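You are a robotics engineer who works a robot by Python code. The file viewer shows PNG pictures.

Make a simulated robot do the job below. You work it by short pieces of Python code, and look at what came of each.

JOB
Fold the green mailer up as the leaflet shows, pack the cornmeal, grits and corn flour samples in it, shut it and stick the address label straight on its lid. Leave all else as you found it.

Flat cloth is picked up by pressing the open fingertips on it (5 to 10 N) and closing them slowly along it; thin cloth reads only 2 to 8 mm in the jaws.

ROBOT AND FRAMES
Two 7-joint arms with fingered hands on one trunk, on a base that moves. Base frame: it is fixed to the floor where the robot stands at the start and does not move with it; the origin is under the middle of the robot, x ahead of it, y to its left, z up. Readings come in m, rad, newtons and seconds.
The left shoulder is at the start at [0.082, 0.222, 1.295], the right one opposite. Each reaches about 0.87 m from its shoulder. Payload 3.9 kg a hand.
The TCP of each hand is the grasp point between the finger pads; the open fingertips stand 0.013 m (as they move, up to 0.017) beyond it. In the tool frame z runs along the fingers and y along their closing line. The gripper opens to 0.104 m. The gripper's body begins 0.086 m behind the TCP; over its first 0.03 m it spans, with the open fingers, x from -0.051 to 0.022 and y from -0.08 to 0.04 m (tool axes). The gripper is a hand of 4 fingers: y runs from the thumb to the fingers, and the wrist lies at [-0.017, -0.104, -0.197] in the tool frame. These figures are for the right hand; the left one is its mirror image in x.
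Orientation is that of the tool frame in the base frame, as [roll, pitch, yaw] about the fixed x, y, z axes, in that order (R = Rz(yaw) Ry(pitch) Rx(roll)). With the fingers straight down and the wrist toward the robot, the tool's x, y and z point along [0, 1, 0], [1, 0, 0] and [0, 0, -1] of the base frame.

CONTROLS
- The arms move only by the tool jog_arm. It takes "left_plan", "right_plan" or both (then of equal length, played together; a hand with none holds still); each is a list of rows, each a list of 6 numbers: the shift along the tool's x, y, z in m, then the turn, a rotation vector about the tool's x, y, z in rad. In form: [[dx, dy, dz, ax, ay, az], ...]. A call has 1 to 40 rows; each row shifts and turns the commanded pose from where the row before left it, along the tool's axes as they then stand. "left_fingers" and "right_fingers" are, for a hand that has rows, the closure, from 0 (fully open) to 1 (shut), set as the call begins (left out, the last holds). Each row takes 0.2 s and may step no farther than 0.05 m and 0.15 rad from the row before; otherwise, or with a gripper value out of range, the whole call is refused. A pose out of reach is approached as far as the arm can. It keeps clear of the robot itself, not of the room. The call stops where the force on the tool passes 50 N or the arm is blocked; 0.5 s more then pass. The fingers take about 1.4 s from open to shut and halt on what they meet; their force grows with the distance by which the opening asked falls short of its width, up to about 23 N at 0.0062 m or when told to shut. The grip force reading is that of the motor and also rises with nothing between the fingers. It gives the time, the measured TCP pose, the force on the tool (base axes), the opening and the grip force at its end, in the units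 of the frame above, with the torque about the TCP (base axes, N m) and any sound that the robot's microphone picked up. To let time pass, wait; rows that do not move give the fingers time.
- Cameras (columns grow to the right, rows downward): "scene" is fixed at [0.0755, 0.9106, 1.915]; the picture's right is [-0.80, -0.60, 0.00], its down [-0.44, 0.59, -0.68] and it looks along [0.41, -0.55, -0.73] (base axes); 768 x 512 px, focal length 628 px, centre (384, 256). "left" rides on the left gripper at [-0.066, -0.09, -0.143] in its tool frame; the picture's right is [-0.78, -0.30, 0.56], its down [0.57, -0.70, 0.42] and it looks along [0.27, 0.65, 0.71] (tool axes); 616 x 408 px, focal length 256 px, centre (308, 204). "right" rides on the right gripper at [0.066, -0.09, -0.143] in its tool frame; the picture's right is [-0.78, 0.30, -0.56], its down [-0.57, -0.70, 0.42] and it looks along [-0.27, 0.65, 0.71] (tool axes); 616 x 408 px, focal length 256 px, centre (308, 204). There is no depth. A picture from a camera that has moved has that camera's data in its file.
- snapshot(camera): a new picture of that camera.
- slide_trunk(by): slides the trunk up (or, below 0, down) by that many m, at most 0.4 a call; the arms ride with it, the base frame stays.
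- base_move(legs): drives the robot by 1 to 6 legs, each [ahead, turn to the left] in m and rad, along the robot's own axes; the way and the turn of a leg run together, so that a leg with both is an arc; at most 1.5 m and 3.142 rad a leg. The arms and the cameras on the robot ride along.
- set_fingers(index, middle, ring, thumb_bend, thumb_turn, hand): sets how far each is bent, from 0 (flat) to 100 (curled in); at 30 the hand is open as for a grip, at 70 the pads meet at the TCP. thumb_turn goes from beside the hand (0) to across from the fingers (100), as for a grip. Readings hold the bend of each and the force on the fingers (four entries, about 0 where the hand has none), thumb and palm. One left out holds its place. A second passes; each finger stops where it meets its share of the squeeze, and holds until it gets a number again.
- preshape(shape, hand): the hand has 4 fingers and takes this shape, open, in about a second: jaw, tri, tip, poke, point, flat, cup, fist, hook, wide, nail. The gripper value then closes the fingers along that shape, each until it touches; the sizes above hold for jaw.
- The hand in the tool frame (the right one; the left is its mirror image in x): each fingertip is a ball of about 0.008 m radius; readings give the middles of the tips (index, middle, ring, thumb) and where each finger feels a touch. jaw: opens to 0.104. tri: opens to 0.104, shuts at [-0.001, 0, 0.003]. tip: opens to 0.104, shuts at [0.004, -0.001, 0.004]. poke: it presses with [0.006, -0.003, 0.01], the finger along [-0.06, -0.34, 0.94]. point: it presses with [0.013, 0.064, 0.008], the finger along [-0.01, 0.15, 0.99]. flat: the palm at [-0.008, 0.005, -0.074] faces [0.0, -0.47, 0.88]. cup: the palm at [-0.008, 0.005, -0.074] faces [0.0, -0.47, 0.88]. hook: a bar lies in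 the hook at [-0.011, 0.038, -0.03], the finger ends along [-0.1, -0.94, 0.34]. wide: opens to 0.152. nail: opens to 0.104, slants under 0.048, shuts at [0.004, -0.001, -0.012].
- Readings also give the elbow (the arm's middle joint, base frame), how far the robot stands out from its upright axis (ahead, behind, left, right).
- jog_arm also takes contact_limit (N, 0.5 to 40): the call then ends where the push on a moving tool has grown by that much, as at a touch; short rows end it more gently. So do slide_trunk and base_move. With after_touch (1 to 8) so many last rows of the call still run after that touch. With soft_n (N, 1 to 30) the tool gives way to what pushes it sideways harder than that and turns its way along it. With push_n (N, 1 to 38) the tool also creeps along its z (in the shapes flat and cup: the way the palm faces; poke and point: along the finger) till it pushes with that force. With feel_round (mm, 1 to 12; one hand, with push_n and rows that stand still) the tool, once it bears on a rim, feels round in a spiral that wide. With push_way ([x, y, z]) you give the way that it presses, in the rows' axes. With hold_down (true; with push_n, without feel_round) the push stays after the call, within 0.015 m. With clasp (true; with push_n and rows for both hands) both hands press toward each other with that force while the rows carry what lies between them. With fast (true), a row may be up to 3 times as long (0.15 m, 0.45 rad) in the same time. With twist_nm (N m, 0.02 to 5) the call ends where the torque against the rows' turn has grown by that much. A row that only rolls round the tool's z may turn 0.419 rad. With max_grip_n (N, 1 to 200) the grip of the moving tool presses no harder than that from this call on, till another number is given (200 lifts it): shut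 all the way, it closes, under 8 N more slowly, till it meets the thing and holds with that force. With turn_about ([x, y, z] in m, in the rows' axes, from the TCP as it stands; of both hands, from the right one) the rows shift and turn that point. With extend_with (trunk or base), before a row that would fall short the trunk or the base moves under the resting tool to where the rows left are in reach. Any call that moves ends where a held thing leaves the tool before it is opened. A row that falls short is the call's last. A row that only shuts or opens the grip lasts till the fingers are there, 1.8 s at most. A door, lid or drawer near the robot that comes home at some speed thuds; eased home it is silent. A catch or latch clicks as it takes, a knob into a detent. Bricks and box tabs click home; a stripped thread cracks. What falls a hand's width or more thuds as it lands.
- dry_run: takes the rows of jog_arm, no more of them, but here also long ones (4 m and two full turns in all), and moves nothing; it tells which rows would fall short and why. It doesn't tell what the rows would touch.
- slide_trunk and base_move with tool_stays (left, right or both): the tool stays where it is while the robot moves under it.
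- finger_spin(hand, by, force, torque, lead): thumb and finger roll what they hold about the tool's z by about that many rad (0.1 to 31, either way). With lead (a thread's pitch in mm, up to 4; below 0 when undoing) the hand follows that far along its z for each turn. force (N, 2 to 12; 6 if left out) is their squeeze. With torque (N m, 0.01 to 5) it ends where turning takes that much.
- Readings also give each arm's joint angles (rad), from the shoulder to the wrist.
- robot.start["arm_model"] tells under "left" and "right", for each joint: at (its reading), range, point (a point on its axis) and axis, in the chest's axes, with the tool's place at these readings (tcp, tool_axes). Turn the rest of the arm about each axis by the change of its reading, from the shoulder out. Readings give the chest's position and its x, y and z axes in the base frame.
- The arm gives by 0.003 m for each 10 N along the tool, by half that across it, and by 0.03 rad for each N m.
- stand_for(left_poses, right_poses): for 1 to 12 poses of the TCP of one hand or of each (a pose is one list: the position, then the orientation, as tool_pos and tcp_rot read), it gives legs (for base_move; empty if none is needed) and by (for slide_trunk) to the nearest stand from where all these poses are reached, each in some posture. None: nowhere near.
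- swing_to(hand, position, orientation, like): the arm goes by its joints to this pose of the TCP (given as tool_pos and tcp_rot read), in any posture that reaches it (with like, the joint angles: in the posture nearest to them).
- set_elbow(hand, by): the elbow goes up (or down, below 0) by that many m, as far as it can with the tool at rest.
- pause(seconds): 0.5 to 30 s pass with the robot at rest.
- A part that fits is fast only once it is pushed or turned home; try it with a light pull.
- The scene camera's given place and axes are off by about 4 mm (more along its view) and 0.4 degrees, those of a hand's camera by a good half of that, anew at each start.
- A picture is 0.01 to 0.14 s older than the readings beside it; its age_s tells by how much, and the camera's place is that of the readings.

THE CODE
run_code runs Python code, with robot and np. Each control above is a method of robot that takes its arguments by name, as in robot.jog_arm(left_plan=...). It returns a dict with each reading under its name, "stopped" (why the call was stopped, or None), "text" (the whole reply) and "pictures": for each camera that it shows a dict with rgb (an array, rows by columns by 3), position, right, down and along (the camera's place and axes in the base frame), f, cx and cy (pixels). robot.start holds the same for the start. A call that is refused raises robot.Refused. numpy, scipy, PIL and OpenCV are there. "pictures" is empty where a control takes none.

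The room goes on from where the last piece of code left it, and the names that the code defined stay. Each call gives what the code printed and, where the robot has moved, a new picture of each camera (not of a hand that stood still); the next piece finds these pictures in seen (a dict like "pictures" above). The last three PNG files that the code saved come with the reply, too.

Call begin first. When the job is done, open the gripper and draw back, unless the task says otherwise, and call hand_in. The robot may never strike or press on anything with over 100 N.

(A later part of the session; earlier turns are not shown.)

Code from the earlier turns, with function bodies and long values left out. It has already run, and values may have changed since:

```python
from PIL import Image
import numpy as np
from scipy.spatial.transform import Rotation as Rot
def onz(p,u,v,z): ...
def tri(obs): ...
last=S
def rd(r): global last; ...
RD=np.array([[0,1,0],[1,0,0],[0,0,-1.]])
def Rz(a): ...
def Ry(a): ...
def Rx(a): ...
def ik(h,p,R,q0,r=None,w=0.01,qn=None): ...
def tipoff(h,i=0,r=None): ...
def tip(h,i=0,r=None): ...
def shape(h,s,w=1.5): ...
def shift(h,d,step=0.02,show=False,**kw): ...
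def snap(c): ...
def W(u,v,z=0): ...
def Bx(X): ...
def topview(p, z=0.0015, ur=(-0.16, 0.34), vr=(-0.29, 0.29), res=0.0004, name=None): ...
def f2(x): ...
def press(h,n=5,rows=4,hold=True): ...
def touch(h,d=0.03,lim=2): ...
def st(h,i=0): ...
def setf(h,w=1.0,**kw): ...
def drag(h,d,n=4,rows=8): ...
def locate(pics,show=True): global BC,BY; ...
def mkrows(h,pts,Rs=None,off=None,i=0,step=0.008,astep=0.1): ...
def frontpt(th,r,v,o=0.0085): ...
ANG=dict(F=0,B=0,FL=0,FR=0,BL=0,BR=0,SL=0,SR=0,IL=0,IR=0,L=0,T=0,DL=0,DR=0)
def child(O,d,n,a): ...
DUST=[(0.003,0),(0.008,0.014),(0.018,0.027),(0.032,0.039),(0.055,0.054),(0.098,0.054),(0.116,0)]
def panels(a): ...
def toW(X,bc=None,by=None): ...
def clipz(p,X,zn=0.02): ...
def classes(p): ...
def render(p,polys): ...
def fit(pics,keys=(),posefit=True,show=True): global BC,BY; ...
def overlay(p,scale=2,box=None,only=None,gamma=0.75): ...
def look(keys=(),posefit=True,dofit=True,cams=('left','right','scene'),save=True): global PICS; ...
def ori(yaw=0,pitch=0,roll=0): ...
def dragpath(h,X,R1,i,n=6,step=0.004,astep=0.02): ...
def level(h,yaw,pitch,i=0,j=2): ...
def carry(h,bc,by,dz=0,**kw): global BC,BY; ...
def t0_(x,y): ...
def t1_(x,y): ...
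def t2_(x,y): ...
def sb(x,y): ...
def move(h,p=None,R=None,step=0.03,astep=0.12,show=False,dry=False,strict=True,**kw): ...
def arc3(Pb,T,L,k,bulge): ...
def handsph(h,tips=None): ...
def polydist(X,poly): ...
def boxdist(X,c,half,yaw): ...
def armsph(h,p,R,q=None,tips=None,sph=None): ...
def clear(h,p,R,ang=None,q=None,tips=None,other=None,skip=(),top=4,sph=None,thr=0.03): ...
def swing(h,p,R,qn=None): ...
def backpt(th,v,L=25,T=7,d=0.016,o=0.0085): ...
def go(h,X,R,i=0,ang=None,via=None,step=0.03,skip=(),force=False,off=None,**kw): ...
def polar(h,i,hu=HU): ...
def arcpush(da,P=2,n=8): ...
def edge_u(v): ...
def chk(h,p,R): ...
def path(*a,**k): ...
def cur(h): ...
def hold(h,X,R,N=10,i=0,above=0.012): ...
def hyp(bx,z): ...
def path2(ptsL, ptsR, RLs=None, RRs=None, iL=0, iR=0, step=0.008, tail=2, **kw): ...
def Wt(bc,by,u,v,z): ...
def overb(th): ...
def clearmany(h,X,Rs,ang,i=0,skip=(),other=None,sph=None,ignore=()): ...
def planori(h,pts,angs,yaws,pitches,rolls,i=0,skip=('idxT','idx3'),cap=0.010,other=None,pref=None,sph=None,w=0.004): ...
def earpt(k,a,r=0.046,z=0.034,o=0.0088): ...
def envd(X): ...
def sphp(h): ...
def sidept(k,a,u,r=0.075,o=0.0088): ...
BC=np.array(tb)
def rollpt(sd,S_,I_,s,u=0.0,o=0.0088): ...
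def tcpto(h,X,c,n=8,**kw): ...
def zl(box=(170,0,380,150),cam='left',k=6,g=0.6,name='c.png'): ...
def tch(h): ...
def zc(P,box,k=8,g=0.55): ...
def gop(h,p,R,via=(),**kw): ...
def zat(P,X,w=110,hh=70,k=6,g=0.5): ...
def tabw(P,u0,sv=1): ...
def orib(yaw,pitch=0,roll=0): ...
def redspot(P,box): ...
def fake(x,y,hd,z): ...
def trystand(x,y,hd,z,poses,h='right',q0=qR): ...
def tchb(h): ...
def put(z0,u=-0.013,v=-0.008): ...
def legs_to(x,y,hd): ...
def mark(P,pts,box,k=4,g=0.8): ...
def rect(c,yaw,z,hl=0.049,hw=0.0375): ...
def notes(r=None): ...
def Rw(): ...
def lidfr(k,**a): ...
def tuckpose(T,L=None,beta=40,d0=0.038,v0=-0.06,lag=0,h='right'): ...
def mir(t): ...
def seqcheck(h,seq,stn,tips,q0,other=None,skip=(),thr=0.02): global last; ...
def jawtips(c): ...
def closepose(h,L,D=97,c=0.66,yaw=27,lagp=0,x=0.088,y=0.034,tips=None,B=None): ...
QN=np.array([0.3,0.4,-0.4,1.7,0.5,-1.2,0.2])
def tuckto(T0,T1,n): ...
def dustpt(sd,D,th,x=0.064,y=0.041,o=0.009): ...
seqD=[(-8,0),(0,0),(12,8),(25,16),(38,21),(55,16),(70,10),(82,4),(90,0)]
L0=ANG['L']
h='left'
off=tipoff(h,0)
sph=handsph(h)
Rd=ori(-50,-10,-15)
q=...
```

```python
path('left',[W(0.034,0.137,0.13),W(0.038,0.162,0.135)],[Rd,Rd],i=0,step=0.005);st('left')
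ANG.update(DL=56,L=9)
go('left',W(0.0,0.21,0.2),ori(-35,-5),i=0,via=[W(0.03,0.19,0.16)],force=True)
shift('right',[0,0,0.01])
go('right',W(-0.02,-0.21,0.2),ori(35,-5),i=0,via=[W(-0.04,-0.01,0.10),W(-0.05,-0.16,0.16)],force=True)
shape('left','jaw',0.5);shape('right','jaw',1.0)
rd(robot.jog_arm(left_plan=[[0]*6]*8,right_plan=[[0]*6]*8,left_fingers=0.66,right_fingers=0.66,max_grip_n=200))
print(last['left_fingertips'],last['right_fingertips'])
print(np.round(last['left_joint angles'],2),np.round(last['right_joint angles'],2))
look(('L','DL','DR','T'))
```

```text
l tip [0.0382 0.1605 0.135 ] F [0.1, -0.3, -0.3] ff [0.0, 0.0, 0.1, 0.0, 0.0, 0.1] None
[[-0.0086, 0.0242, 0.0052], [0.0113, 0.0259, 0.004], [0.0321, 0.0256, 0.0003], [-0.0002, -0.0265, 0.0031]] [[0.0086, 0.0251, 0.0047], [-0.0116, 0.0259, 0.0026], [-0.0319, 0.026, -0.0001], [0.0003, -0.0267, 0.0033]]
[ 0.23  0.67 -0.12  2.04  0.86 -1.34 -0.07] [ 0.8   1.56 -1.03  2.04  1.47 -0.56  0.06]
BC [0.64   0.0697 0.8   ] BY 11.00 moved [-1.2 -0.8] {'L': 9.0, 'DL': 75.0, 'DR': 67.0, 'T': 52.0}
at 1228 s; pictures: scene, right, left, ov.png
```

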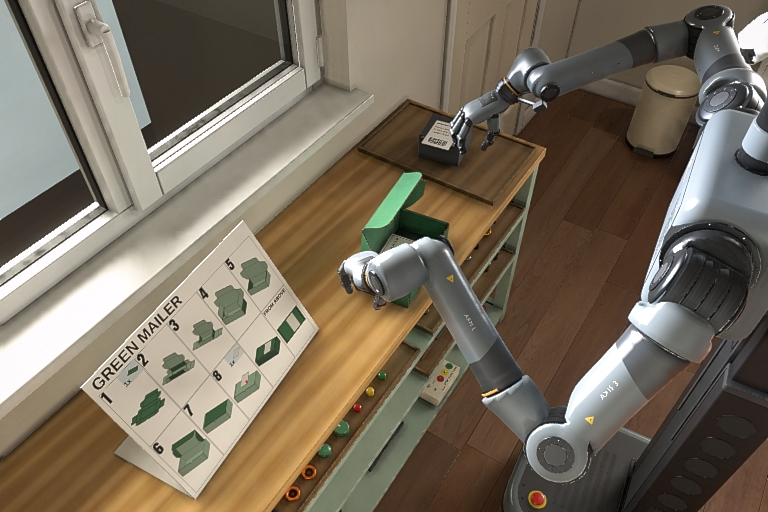

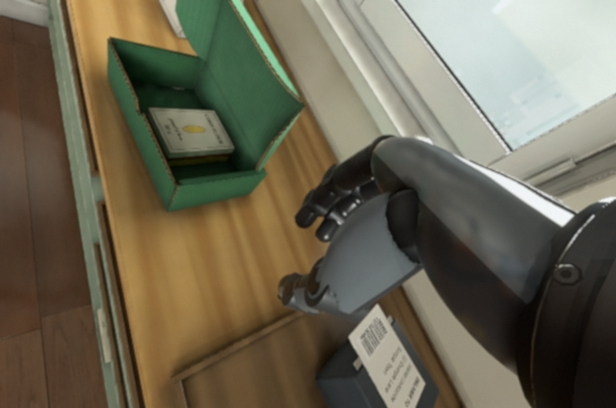

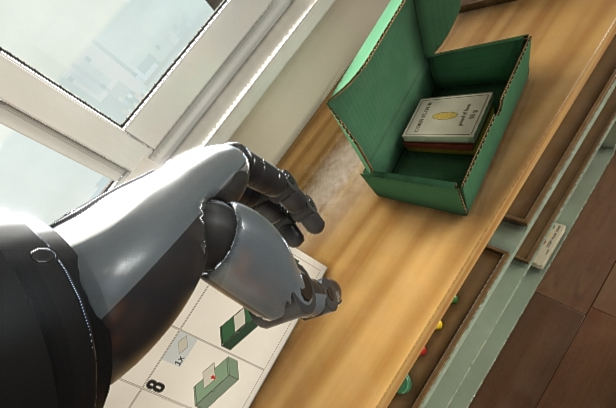

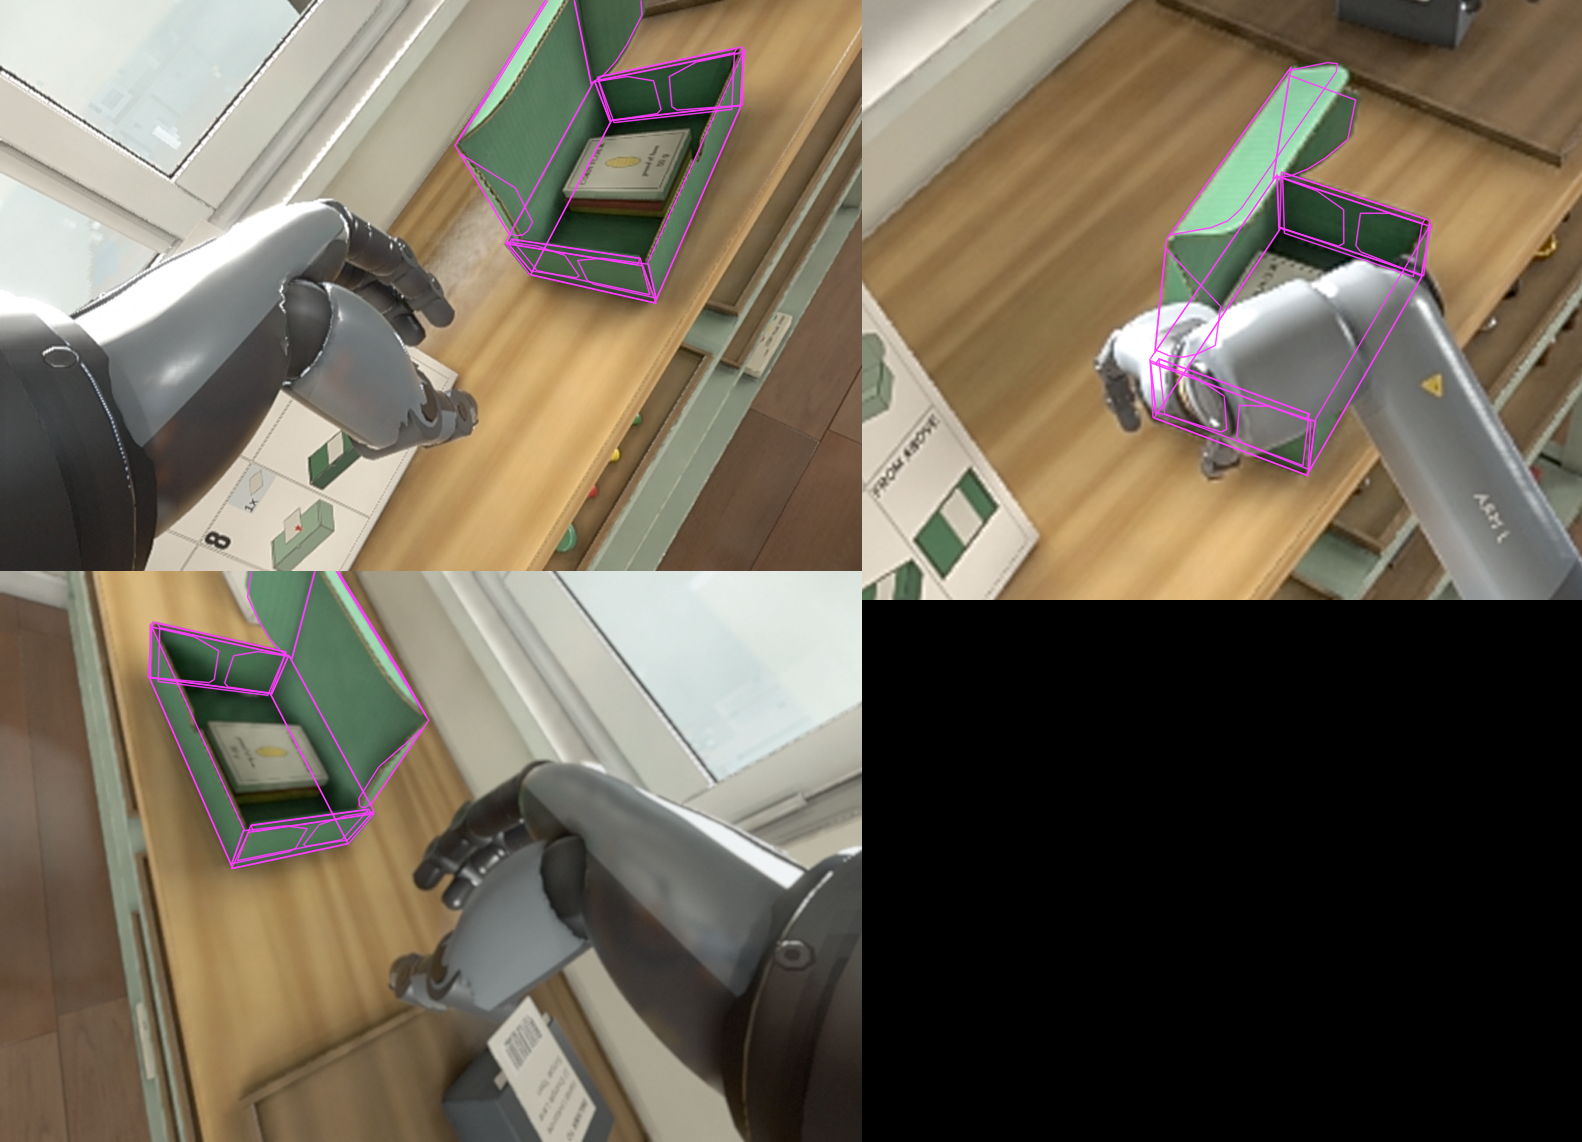

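```python
for px in ((148.6,107.9),(214.3,109.3),(235,150.7),(170,154.3)): print(np.round(Bx(onz(PICS['right'],*px,0.838)),4))
ANG.update(DL=55,DR=60,T=61,L=9)
rd(robot.set_elbow(hand='right',by=-0.3));notes();print(np.round(last['right_joint angles'],2),last['right_elbow'])
TL_,TR_=np.array(last['left_fingertips']),np.array(last['right_fingertips'])
def closepose(h,L,D=97,yaw=27,lagp=0,x=0.088,y=0.034,B=None,roll=0):
    s=-1 if h=='right' else 1;k='DR' if h=='right' else 'DL'
    a={'L':L,k:D}
    if B is not None:a['B']=B
    O,d,n,e=lidfr(k,**a);X=O+e*x+d*y-n*0.008
    th=L+(B or ANG['B'])-90
    R=Rw()@Ry(-(th-lagp))@Rx(-s*roll)@Rz(-s*yaw)@RD
    t=(TR_ if h=='right' else TL_)[3]
    return W(*X)-R@t,R
sph=handsph('right')
for yaw,y,x,roll,lagp in ((27,0.034,0.088,0,0),(27,0.034,0.088,10,0),(32,0.032,0.088,10,0),(32,0.032,0.088,15,0),(36,0.030,0.088,12,0),(32,0.032,0.088,10,8),(32,0.032,0.088,10,-8)):
    p,R=closepose('right',58,yaw=yaw,y=y,x=x,roll=roll,lagp=lagp)
    O,d,n,e=lidfr('L',L=58);ti=[Bx(p+R@t)-O for t in TR_]
    print(yaw,y,x,roll,lagp,[np.round([t@d,t@e,-t@n],3).tolist() for t in ti[:2]],clear('right',p,R,{'L':58,'DR':97},sph=sph,top=5,thr=0.015))
```

```text
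[-0.0446  0.0229  0.038 ]
[0.055  0.0288 0.038 ]
[ 0.053 -0.055  0.038]
[-0.0448 -0.0544  0.038 ]
   >> right hand out of reach, approached as far as the arm can: row 1
[ 0.32  0.24  0.2   1.95  0.67 -1.66 -0.49] [0.2586, -0.2737, 1.0041]
27 0.034 0.088 0 0 [[0.087, -0.076, 0.008], [0.089, -0.096, 0.018]] DR-thT:-2 L-idxT:-1 T-th1:1 IR-thT:12 MR-thT:12
27 0.034 0.088 10 0 [[0.092, -0.076, 0.008], [0.091, -0.096, 0.018]] DR-thT:-2 L-idxT:-1 T-idx2:10 IR-thT:12 MR-thT:12
32 0.032 0.088 10 0 [[0.093, -0.073, 0.007], [0.092, -0.092, 0.018]] L-idxT:-2 DR-thT:-2 T-idx2:8 IR-thT:13 MR-thT:13
32 0.032 0.088 15 0 [[0.096, -0.074, 0.007], [0.093, -0.092, 0.018]] L-idxT:-2 DR-thT:-2 T-idx2:7 IR-thT:13 MR-thT:13
36 0.03 0.088 12 0 [[0.095, -0.071, 0.006], [0.093, -0.089, 0.019]] L-idxT:-3 DR-thT:-2 T-idx2:7 IR-thT:15 MR-thT:15
32 0.032 0.088 10 8 [[0.087, -0.073, 0.007], [0.085, -0.092, 0.018]] L-idxT:-2 DR-thT:-2 T-th1:8 IR-thT:13 MR-thT:13
32 0.032 0.088 10 -8 [[0.098, -0.073, 0.006], [0.099, -0.092, 0.017]] L-idxT:-3 DR-thT:-2 T-idx2:2 MR-th2:12 SR-th2:12
at 1231 s; pictures: scene
```

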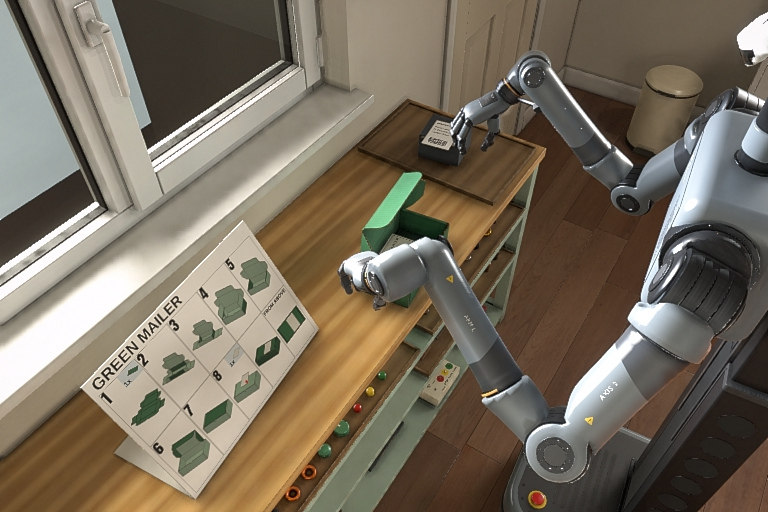

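```python
def relrows(seq):
    rows=[]
    for (p0,R0),(p1,R1) in zip(seq[:-1],seq[1:]):
        rows.append([float(x) for x in np.r_[R0.T@(p1-p0),Rot.from_matrix(R0.T@R1).as_rotvec()]])
    return rows
def rel2(sL=None,sR=None,tail=3,**kw):
    a={}
    if sL: a['left_plan']=relrows(sL)+[[0]*6]*tail
    if sR: a['right_plan']=relrows(sR)+[[0]*6]*tail
    rd(robot.jog_arm(**a,**kw));notes()
def fb(h): return np.round(Rw().T@np.array(last.get(h+'_mean force',last[h+'_wrist_force'])),1)
def cp(h,L,out=0.0,back=0.0):
    p,R=closepose(h,L,yaw=27,y=0.033,x=0.088,roll=10,lagp=4)
    O,d,n,e=lidfr('L',L=L)
    return p+Rw()@(e*out*(1 if h=='left' else -1)-n*back),R
for h in ('left','right'):
    p,R=cp(h,9,0.055,0.004);gop(h,p,R,via=[p+Rw()@np.array([0,0.02 if h=='left' else -0.02,0.04])])
    move(h,p,R)
ss=np.linspace(0,1,15)
rel2([cp('left',9,0.055*(1-s),0.004-0.003*s) for s in ss],[cp('right',9,0.055*(1-s),0.004-0.003*s) for s in ss])
for h in ('left','right'): print(h,fb(h),np.round(last[h+'_joint angles'],2));tch(h)
ANG.update(DL=97,DR=97)
look(('L',))
```

```text
left [-0.4  2.4 -0.8] [ 0.55  0.36 -0.4   1.59  0.59 -1.14  0.19]
 touch 3 [0.0274 0.1039 0.1476] tip [0.0262 0.1103 0.1481] 2.3
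right [ 0.  -2.4  0.2] [ 0.56  0.2  -0.18  1.51  0.56 -1.26 -0.1 ]
 touch 3 [ 0.0273 -0.1021  0.1483] tip [ 0.0267 -0.1098  0.1491] 2.3
BC [0.644  0.0697 0.8   ] BY 11.00 moved [ 3.9 -0.8] {'L': 9.0}
at 1240 s; pictures: scene, right, left, ov.png
```

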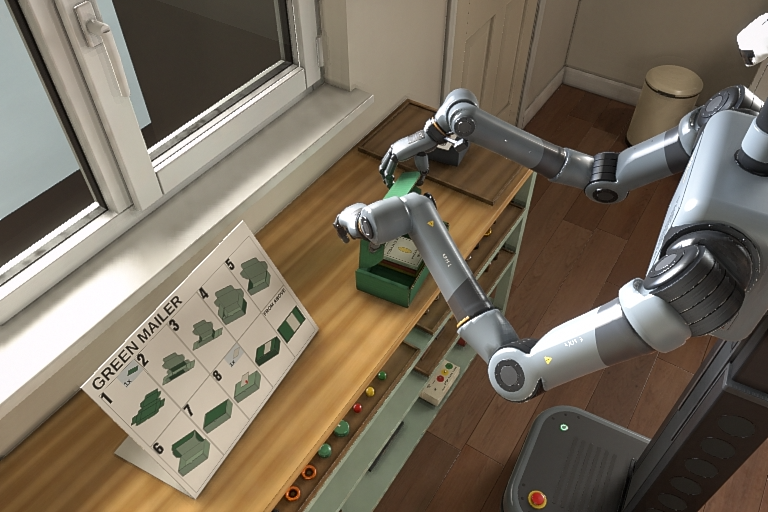

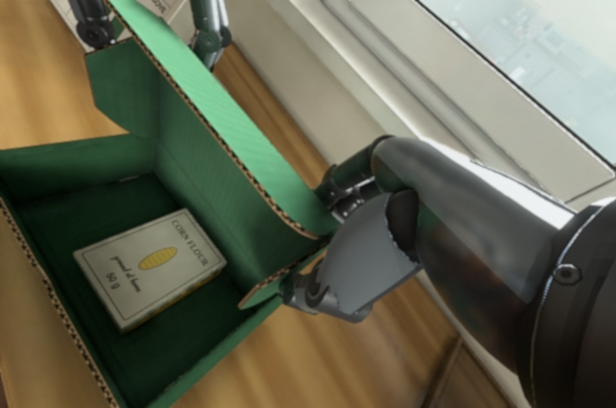

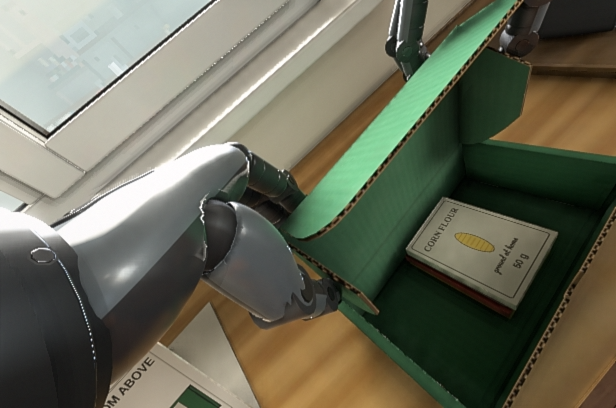

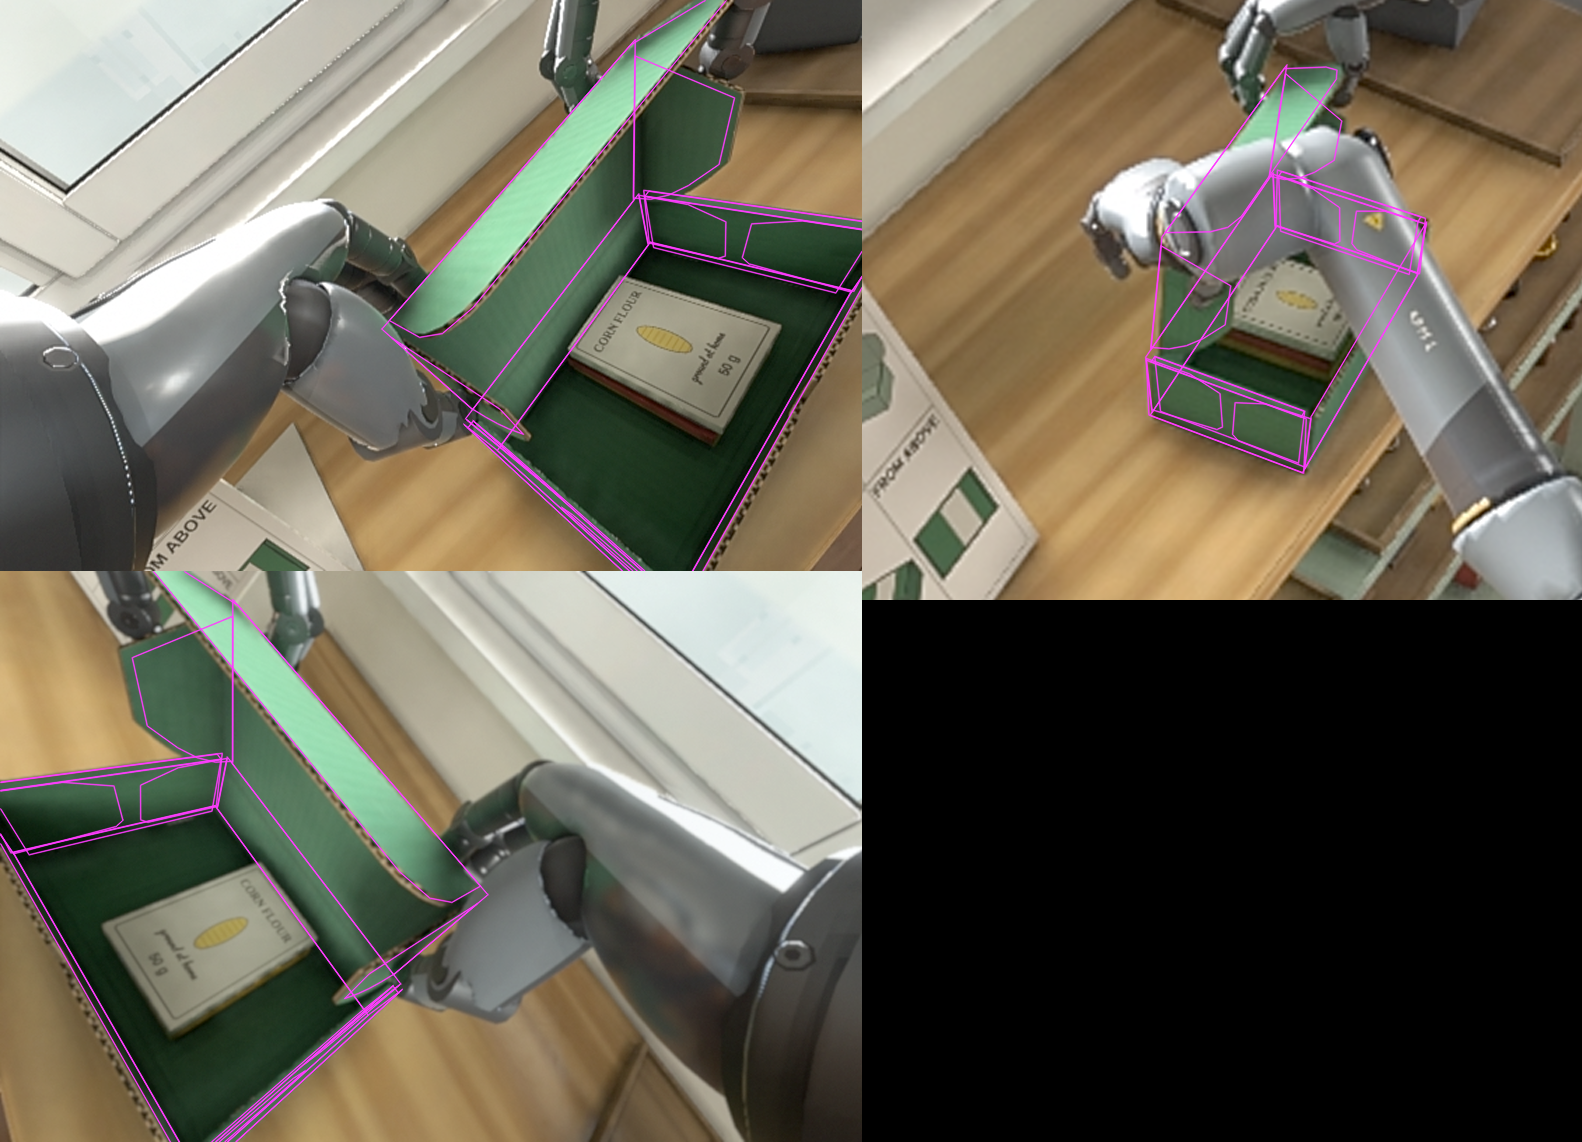

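```python
BC[:]=[0.640,0.0697,0.8];BY=11.0
PL,PR=PICS['left'],PICS['right']
Image.fromarray(np.vstack([np.hstack([zc(PL,(490,30,570,130),6,0.7),zc(PR,(220,250,300,350),6,0.7)]),np.hstack([zc(PL,(330,250,410,350),6,0.7),zc(PR,(60,20,140,120),6,0.7)])])).save('c.png')
for a,b in (((532,64),(239,305)),((378.6,314),(85.7,55))):
    X,e=tri([(PL,*a),(PR,*b)]);print(np.round(Bx(X),4),e)
```

```text
[-0.0025 -0.0983  0.1574] [array([10.8,  2.7]), array([10.1, -9. ])]
[-0.0021  0.0991  0.1566] [array([-10.1,  -9.6]), array([-11.3,   2.3])]
at 1240 s; pictures: c.png
```

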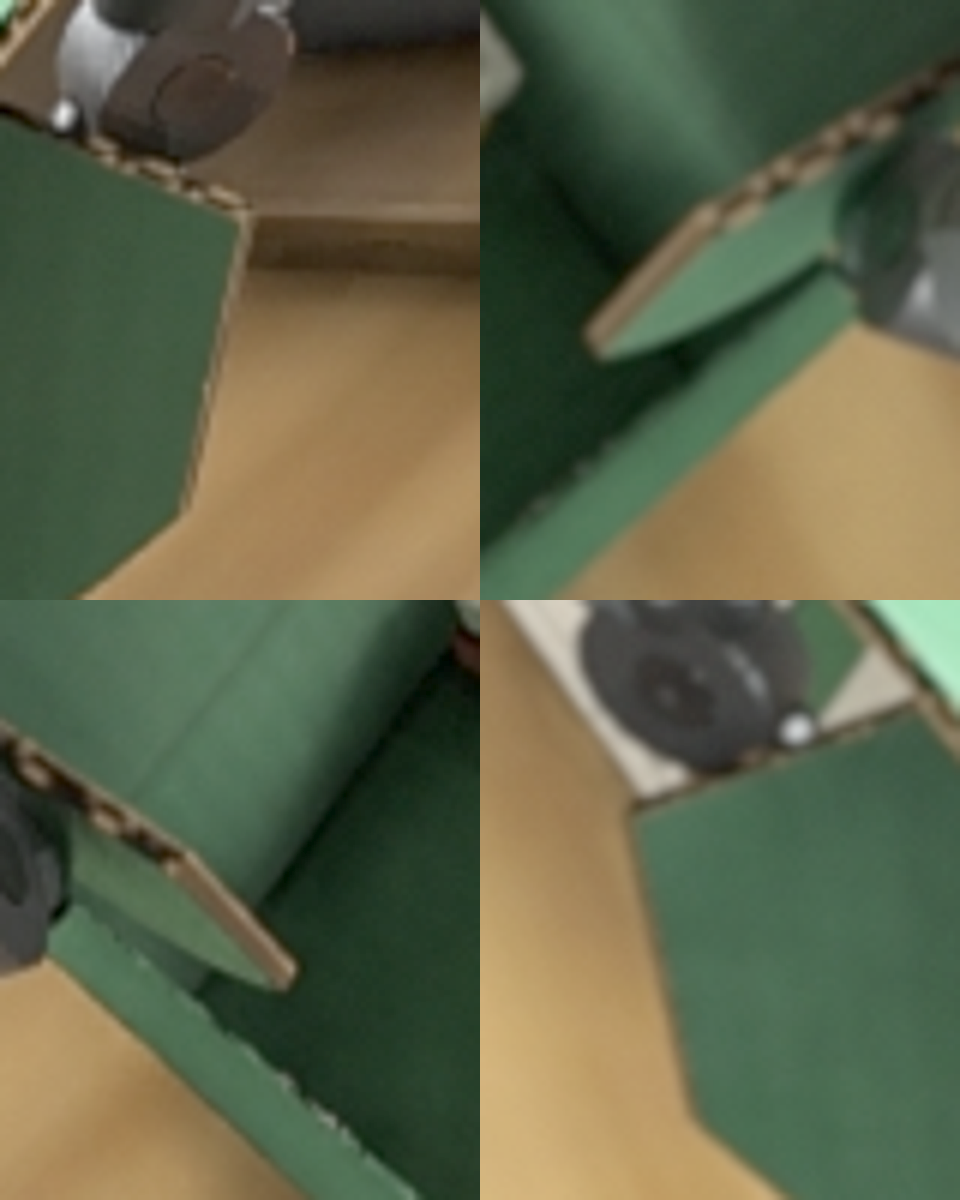

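```python
for a,b in (((530.8,65.8),(257.5,285)),((521.2,115.3),(239.2,307.8)),((360.8,293),(85.5,55.3)),((378.7,313.3),(95.8,106.7))):
    X,e=tri([(PL,a[0]-.5,a[1]-.5),(PR,b[0]-.5,b[1]-.5)]);Y=Bx(X);O,d,n,e_=lidfr('L',L=9);print(np.round(Y,4),'x,y',np.round([(Y-O)@d,(Y-O)@n],4),e)
```

```text
[ 0.0037 -0.0962  0.1602] x,y [0.1029 0.0536] [array([0.2, 0.1]), array([ 0.2, -0.2])]
[ 0.0067 -0.0977  0.1165] x,y [0.0592 0.0552] [array([0.5, 0.2]), array([ 0.5, -0.4])]
[0.0034 0.097  0.1603] x,y [0.1031 0.0539] [array([0.4, 0.3]), array([ 0.4, -0.1])]
[0.0066 0.0974 0.1173] x,y [0.06   0.0552] [array([0.3, 0.2]), array([ 0.3, -0.1])]
at 1240 s; pictures: none, as the robot has not moved
```

```python
def cq(h,L,out=0.0):
    f=min(1,max(0,(L-9)/20))
    p,R=closepose(h,L,yaw=27,y=0.033,x=0.088-0.003*f,roll=10,lagp=4+max(0,L-30)*0.1,B=87+1.5*f)
    O,d,n,e=lidfr('L',L=L)
    return p+Rw()@(e*out*(1 if h=='left' else -1)-n*0.001),R
def closeto(L0,L1,n):
    Ls=np.linspace(L0,L1,n+1)
    rel2([cq('left',L) for L in Ls],[cq('right',L) for L in Ls])
    for h in ('left','right'): print(L1,h,fb(h),last[h+'_finger forces'],np.round(last[h+'_joint angles'],2),np.round(Bx(tip(h,3)),4))
closeto(9,22,8);closeto(22,36,8)
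ANG.update(L=36,B=88.5)
look(dofit=False)
```

```text
22 left [0.7 1.1 0.6] [0.3, 0.1, 0.1, 0.0, 1.3, 0.1] [ 0.34  0.36 -0.44  1.77  0.36 -0.92  0.18] [0.0065 0.1109 0.1343]
22 right [ 0.  -1.6  0.7] [0.1, 0.0, 0.0, 0.0, 1.3, 0.0] [ 0.33  0.23 -0.24  1.73  0.49 -1.   -0.15] [ 0.0069 -0.1075  0.1349]
36 left [0.8 1.  1.9] [1.9, 0.1, 0.1, 0.0, 1.3, 0.0] [ 0.15  0.32 -0.47  1.82  0.12 -0.62  0.15] [-0.0087  0.1107  0.1167]
36 right [-0.1 -1.3  1.6] [1.0, 0.0, 0.0, 0.0, 1.2, 0.1] [ 0.13  0.22 -0.28  1.83  0.42 -0.7  -0.27] [-0.0089 -0.1086  0.1163]
at 1245 s; pictures: scene, right, left, ov.png
```

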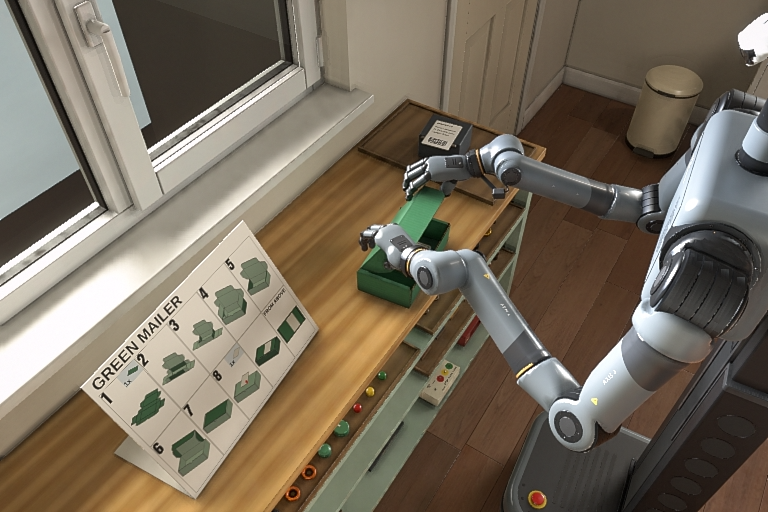

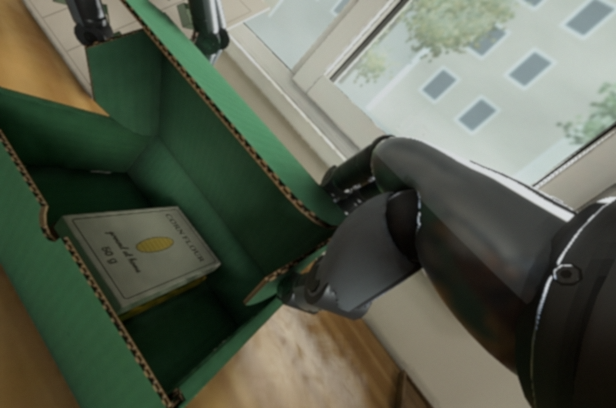

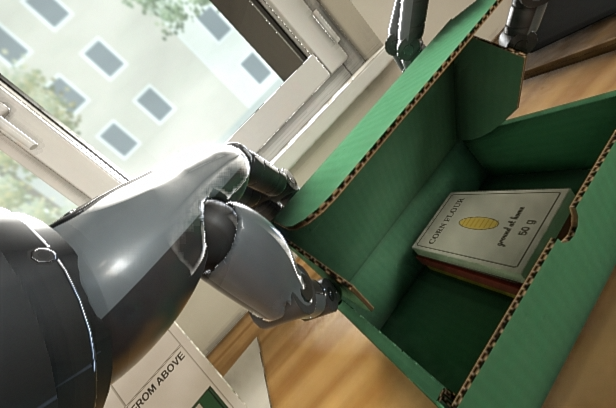

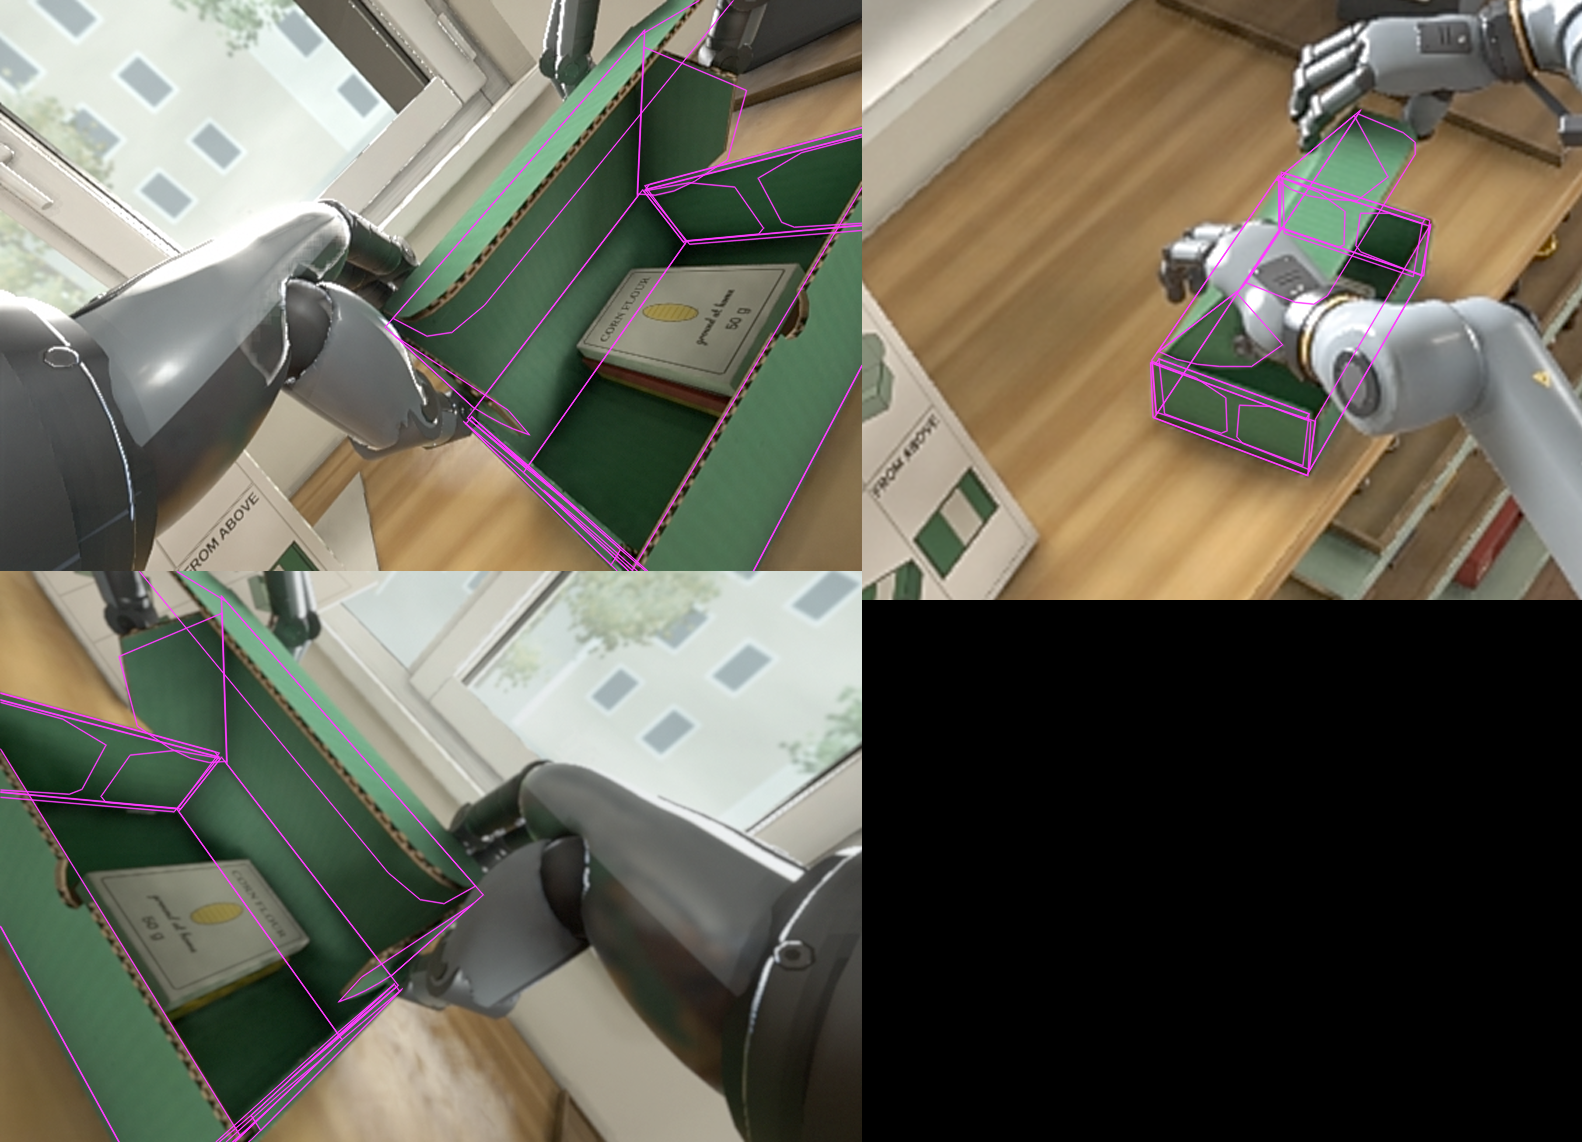

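```python
closeto(36,48,8);closeto(48,58,7)
ANG.update(L=56,T=54,DL=95,DR=95)
look(('L','T'),posefit=False)
```

```text
48 left [0.4 1.  1.8] [1.9, 0.1, 0.1, 0.0, 1.2, 0.0] [ 0.    0.22 -0.45  1.78 -0.06 -0.34  0.09] [-0.018   0.111   0.1001]
48 right [-0.5 -2.   1.2] [0.9, 0.0, 0.0, 0.0, 1.7, 0.0] [ 0.01  0.23 -0.33  1.83  0.44 -0.42 -0.39] [-0.0158 -0.1084  0.0986]
58 left [-0.2  1.3  2.8] [2.0, 0.1, 0.0, 0.0, 1.2, 0.1] [-0.08  0.14 -0.42  1.7  -0.15 -0.08  0.  ] [-0.023   0.1098  0.0843]
58 right [ 0.9 -1.3  0.4] [0.6, 0.1, 0.1, 0.0, 1.1, 0.2] [-0.04  0.29 -0.39  1.79  0.49 -0.14 -0.48] [-0.0214 -0.1085  0.0843]
BC [0.64   0.0697 0.8   ] BY 11.00 moved [0. 0.] {'L': 48.0, 'T': 78.0}
at 1251 s; pictures: scene, right, left, ov.png
```

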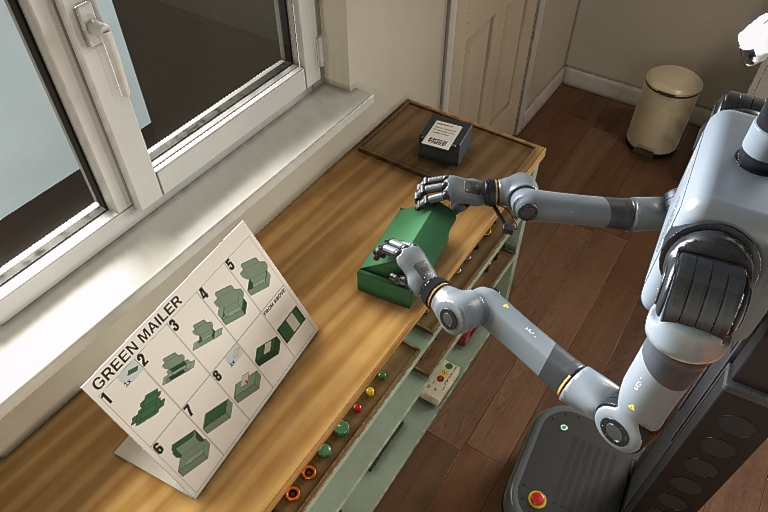

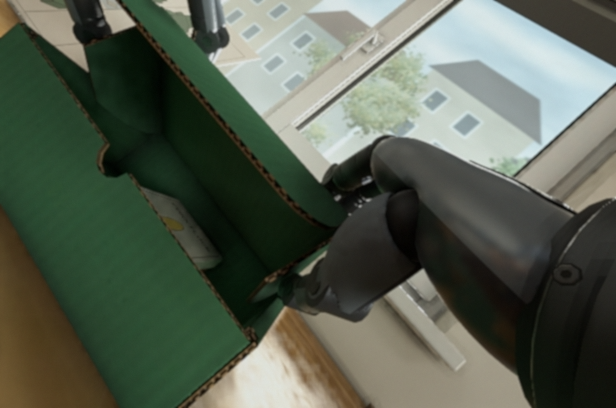

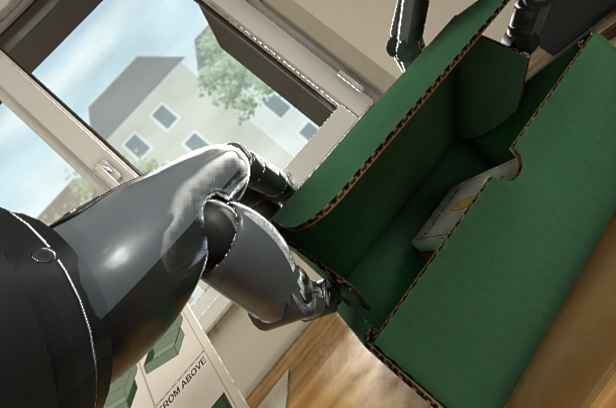

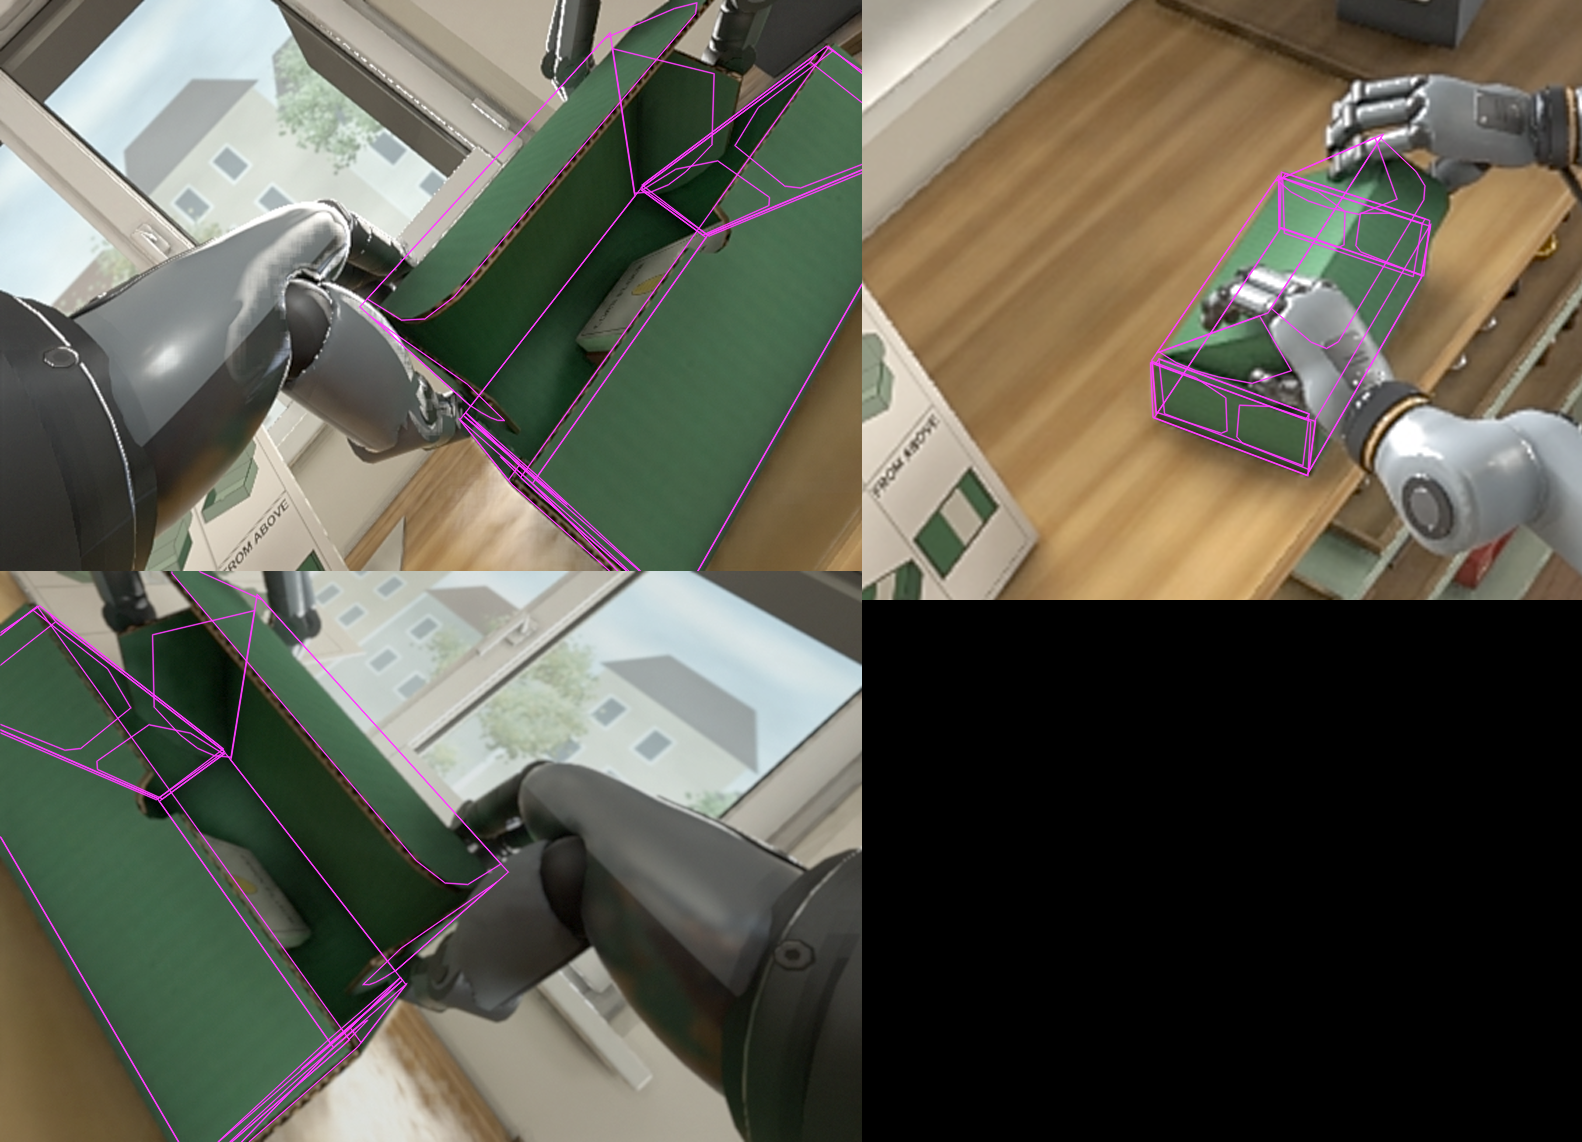

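```python
tch('left');tch('right')
O,d,n,e=lidfr('L',L=56)
for h in ('left','right'):
    Y=Bx(tip(h,0))-O;r=np.hypot(Y[0],Y[2]);print(h,'phi',np.degrees(np.arctan2(Y[2],-Y[0])-np.arcsin(0.008/r)))
def ovset(save='ov.png',**a):
    ANG.update(a)
    A=overlay(PICS['left'],1.4);b=overlay(PICS['right'],1.4);c=overlay(PICS['scene'],3,(260,150,500,350))
    T=np.zeros((A.shape[0]*2,A.shape[1]+c.shape[1],3),np.uint8)
    T[:A.shape[0],:A.shape[1]]=A;T[A.shape[0]:,:A.shape[1]]=b;T[:c.shape[0],A.shape[1]:]=c
    Image.fromarray(T).save(save)
DUST[:]=[(0.003,0),(0.009,0.014),(0.020,0.027),(0.035,0.040),(0.0595,0.055),(0.103,0.055),(0.119,0)]
ovset(L=56,T=55,B=88.5)
def Bpose(T,L,v=0.0,yaw=8,d0=0.033,B=88.5,tips=None,nf=0.0085):
    """thumb on the tuck's outer face, middle finger on the lid"""
    tips=TR_ if tips is None else np.array(tips)
    O,d,n,e=lidfr('L',L=L,B=B);O2,d2,n2,_=lidfr('T',L=L,T=T,B=B)
    X=O2+d2*d0-n2*0.008+e*v
    from scipy.optimize import brentq
    def f(pt):
        R=Ry(pt)@Rz(yaw)@RD;p=X-R@tips[3]
        return min(-(p+R@t-O)@n for t in tips[:3])-nf
    pt=brentq(f,-75,25) if f(-75)*f(25)<0 else None
    if pt is None:
        g=np.linspace(-75,25,51);v_=[f(a) for a in g];pt=[a for a,b,c in zip(g,v_,v_[1:]) if b>0>=c][-1]
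    R=Ry(pt)@Rz(yaw)@RD
    return W(*(X-R@tips[3])),Rw()@R,pt
stn=(0.0207,-0.0108,0.151,1.26)
oth=cur('left')
for T,L in ((52,60),(70,60),(85,60),(100,60),(100,68),(95,90)):
    p,R,pt=Bpose(T,L,v=-0.01);O,d,n,e=lidfr('L',L=L)
    print(T,L,round(pt,1),'fingers x',[round((Bx(p+R@t)-O)@d,3) for t in TR_[:3]]);seqcheck('right',[('',p,R,{'T':T,'L':L})],stn,TR_,QN,other=oth if T==52 else None)
```

```text
touch 0 [-0.0043  0.0795  0.1141] tip [-0.0008  0.08    0.1173] 2.0
 touch 3 [-0.0237  0.104   0.0835] tip [-0.023   0.1098  0.0843] 1.2
 touch 0 [-0.0022 -0.0782  0.1147] tip [ 0.0021 -0.0769  0.1197] 0.6
 touch 3 [-0.0215 -0.1019  0.0853] tip [-0.0214 -0.1085  0.0843] 1.1
left phi 33.49392337155838
right phi 35.93641988590003
52 60 -5.4 fingers x [np.float64(0.11), np.float64(0.109), np.float64(0.108)]
    [ 0.34  0.18 -0.65  1.8  -0.07 -1.34  0.61] m0.58 el [ 0.25 -0.23  1.  ] T-thT:-1 L-idxT:0
70 60 -16.2 fingers x [np.float64(0.109), np.float64(0.108), np.float64(0.108)]
    [ 0.21  0.16 -0.67  1.82 -0.29 -1.12  0.64] m0.56 el [ 0.21 -0.23  0.98] T-thT:-1 L-idxT:0
85 60 -22.9 fingers x [np.float64(0.105), np.float64(0.105), np.float64(0.106)]
    [ 0.13  0.14 -0.67  1.79 -0.45 -0.96  0.69] m0.54 el [ 0.19 -0.23  0.98] T-thT:-1 L-idxT:0
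100 60 -26.3 fingers x [np.float64(0.099), np.float64(0.099), np.float64(0.1)]
    [ 0.1   0.12 -0.66  1.75 -0.54 -0.86  0.72] m0.52 el [ 0.18 -0.23  0.97] T-thT:-1 L-idxT:0
100 68 -34.3 fingers x [np.float64(0.099), np.float64(0.099), np.float64(0.1)]
    [-0.    0.1  -0.64  1.68 -0.83 -0.64  0.9 ] m0.50 el [ 0.15 -0.23  0.97] T-thT:-1 L-idxT:0 F-thT:10
95 90 -55.6 fingers x [np.float64(0.101), np.float64(0.102), np.float64(0.102)]
    [ 0.47  0.55 -1.33  1.38 -1.28 -1.09  2.11] m0.89 el [ 0.28 -0.31  1.03] F-thT:-8 T-thT:-2 L-idxT:0
at 1251 s; pictures: ov.png
```

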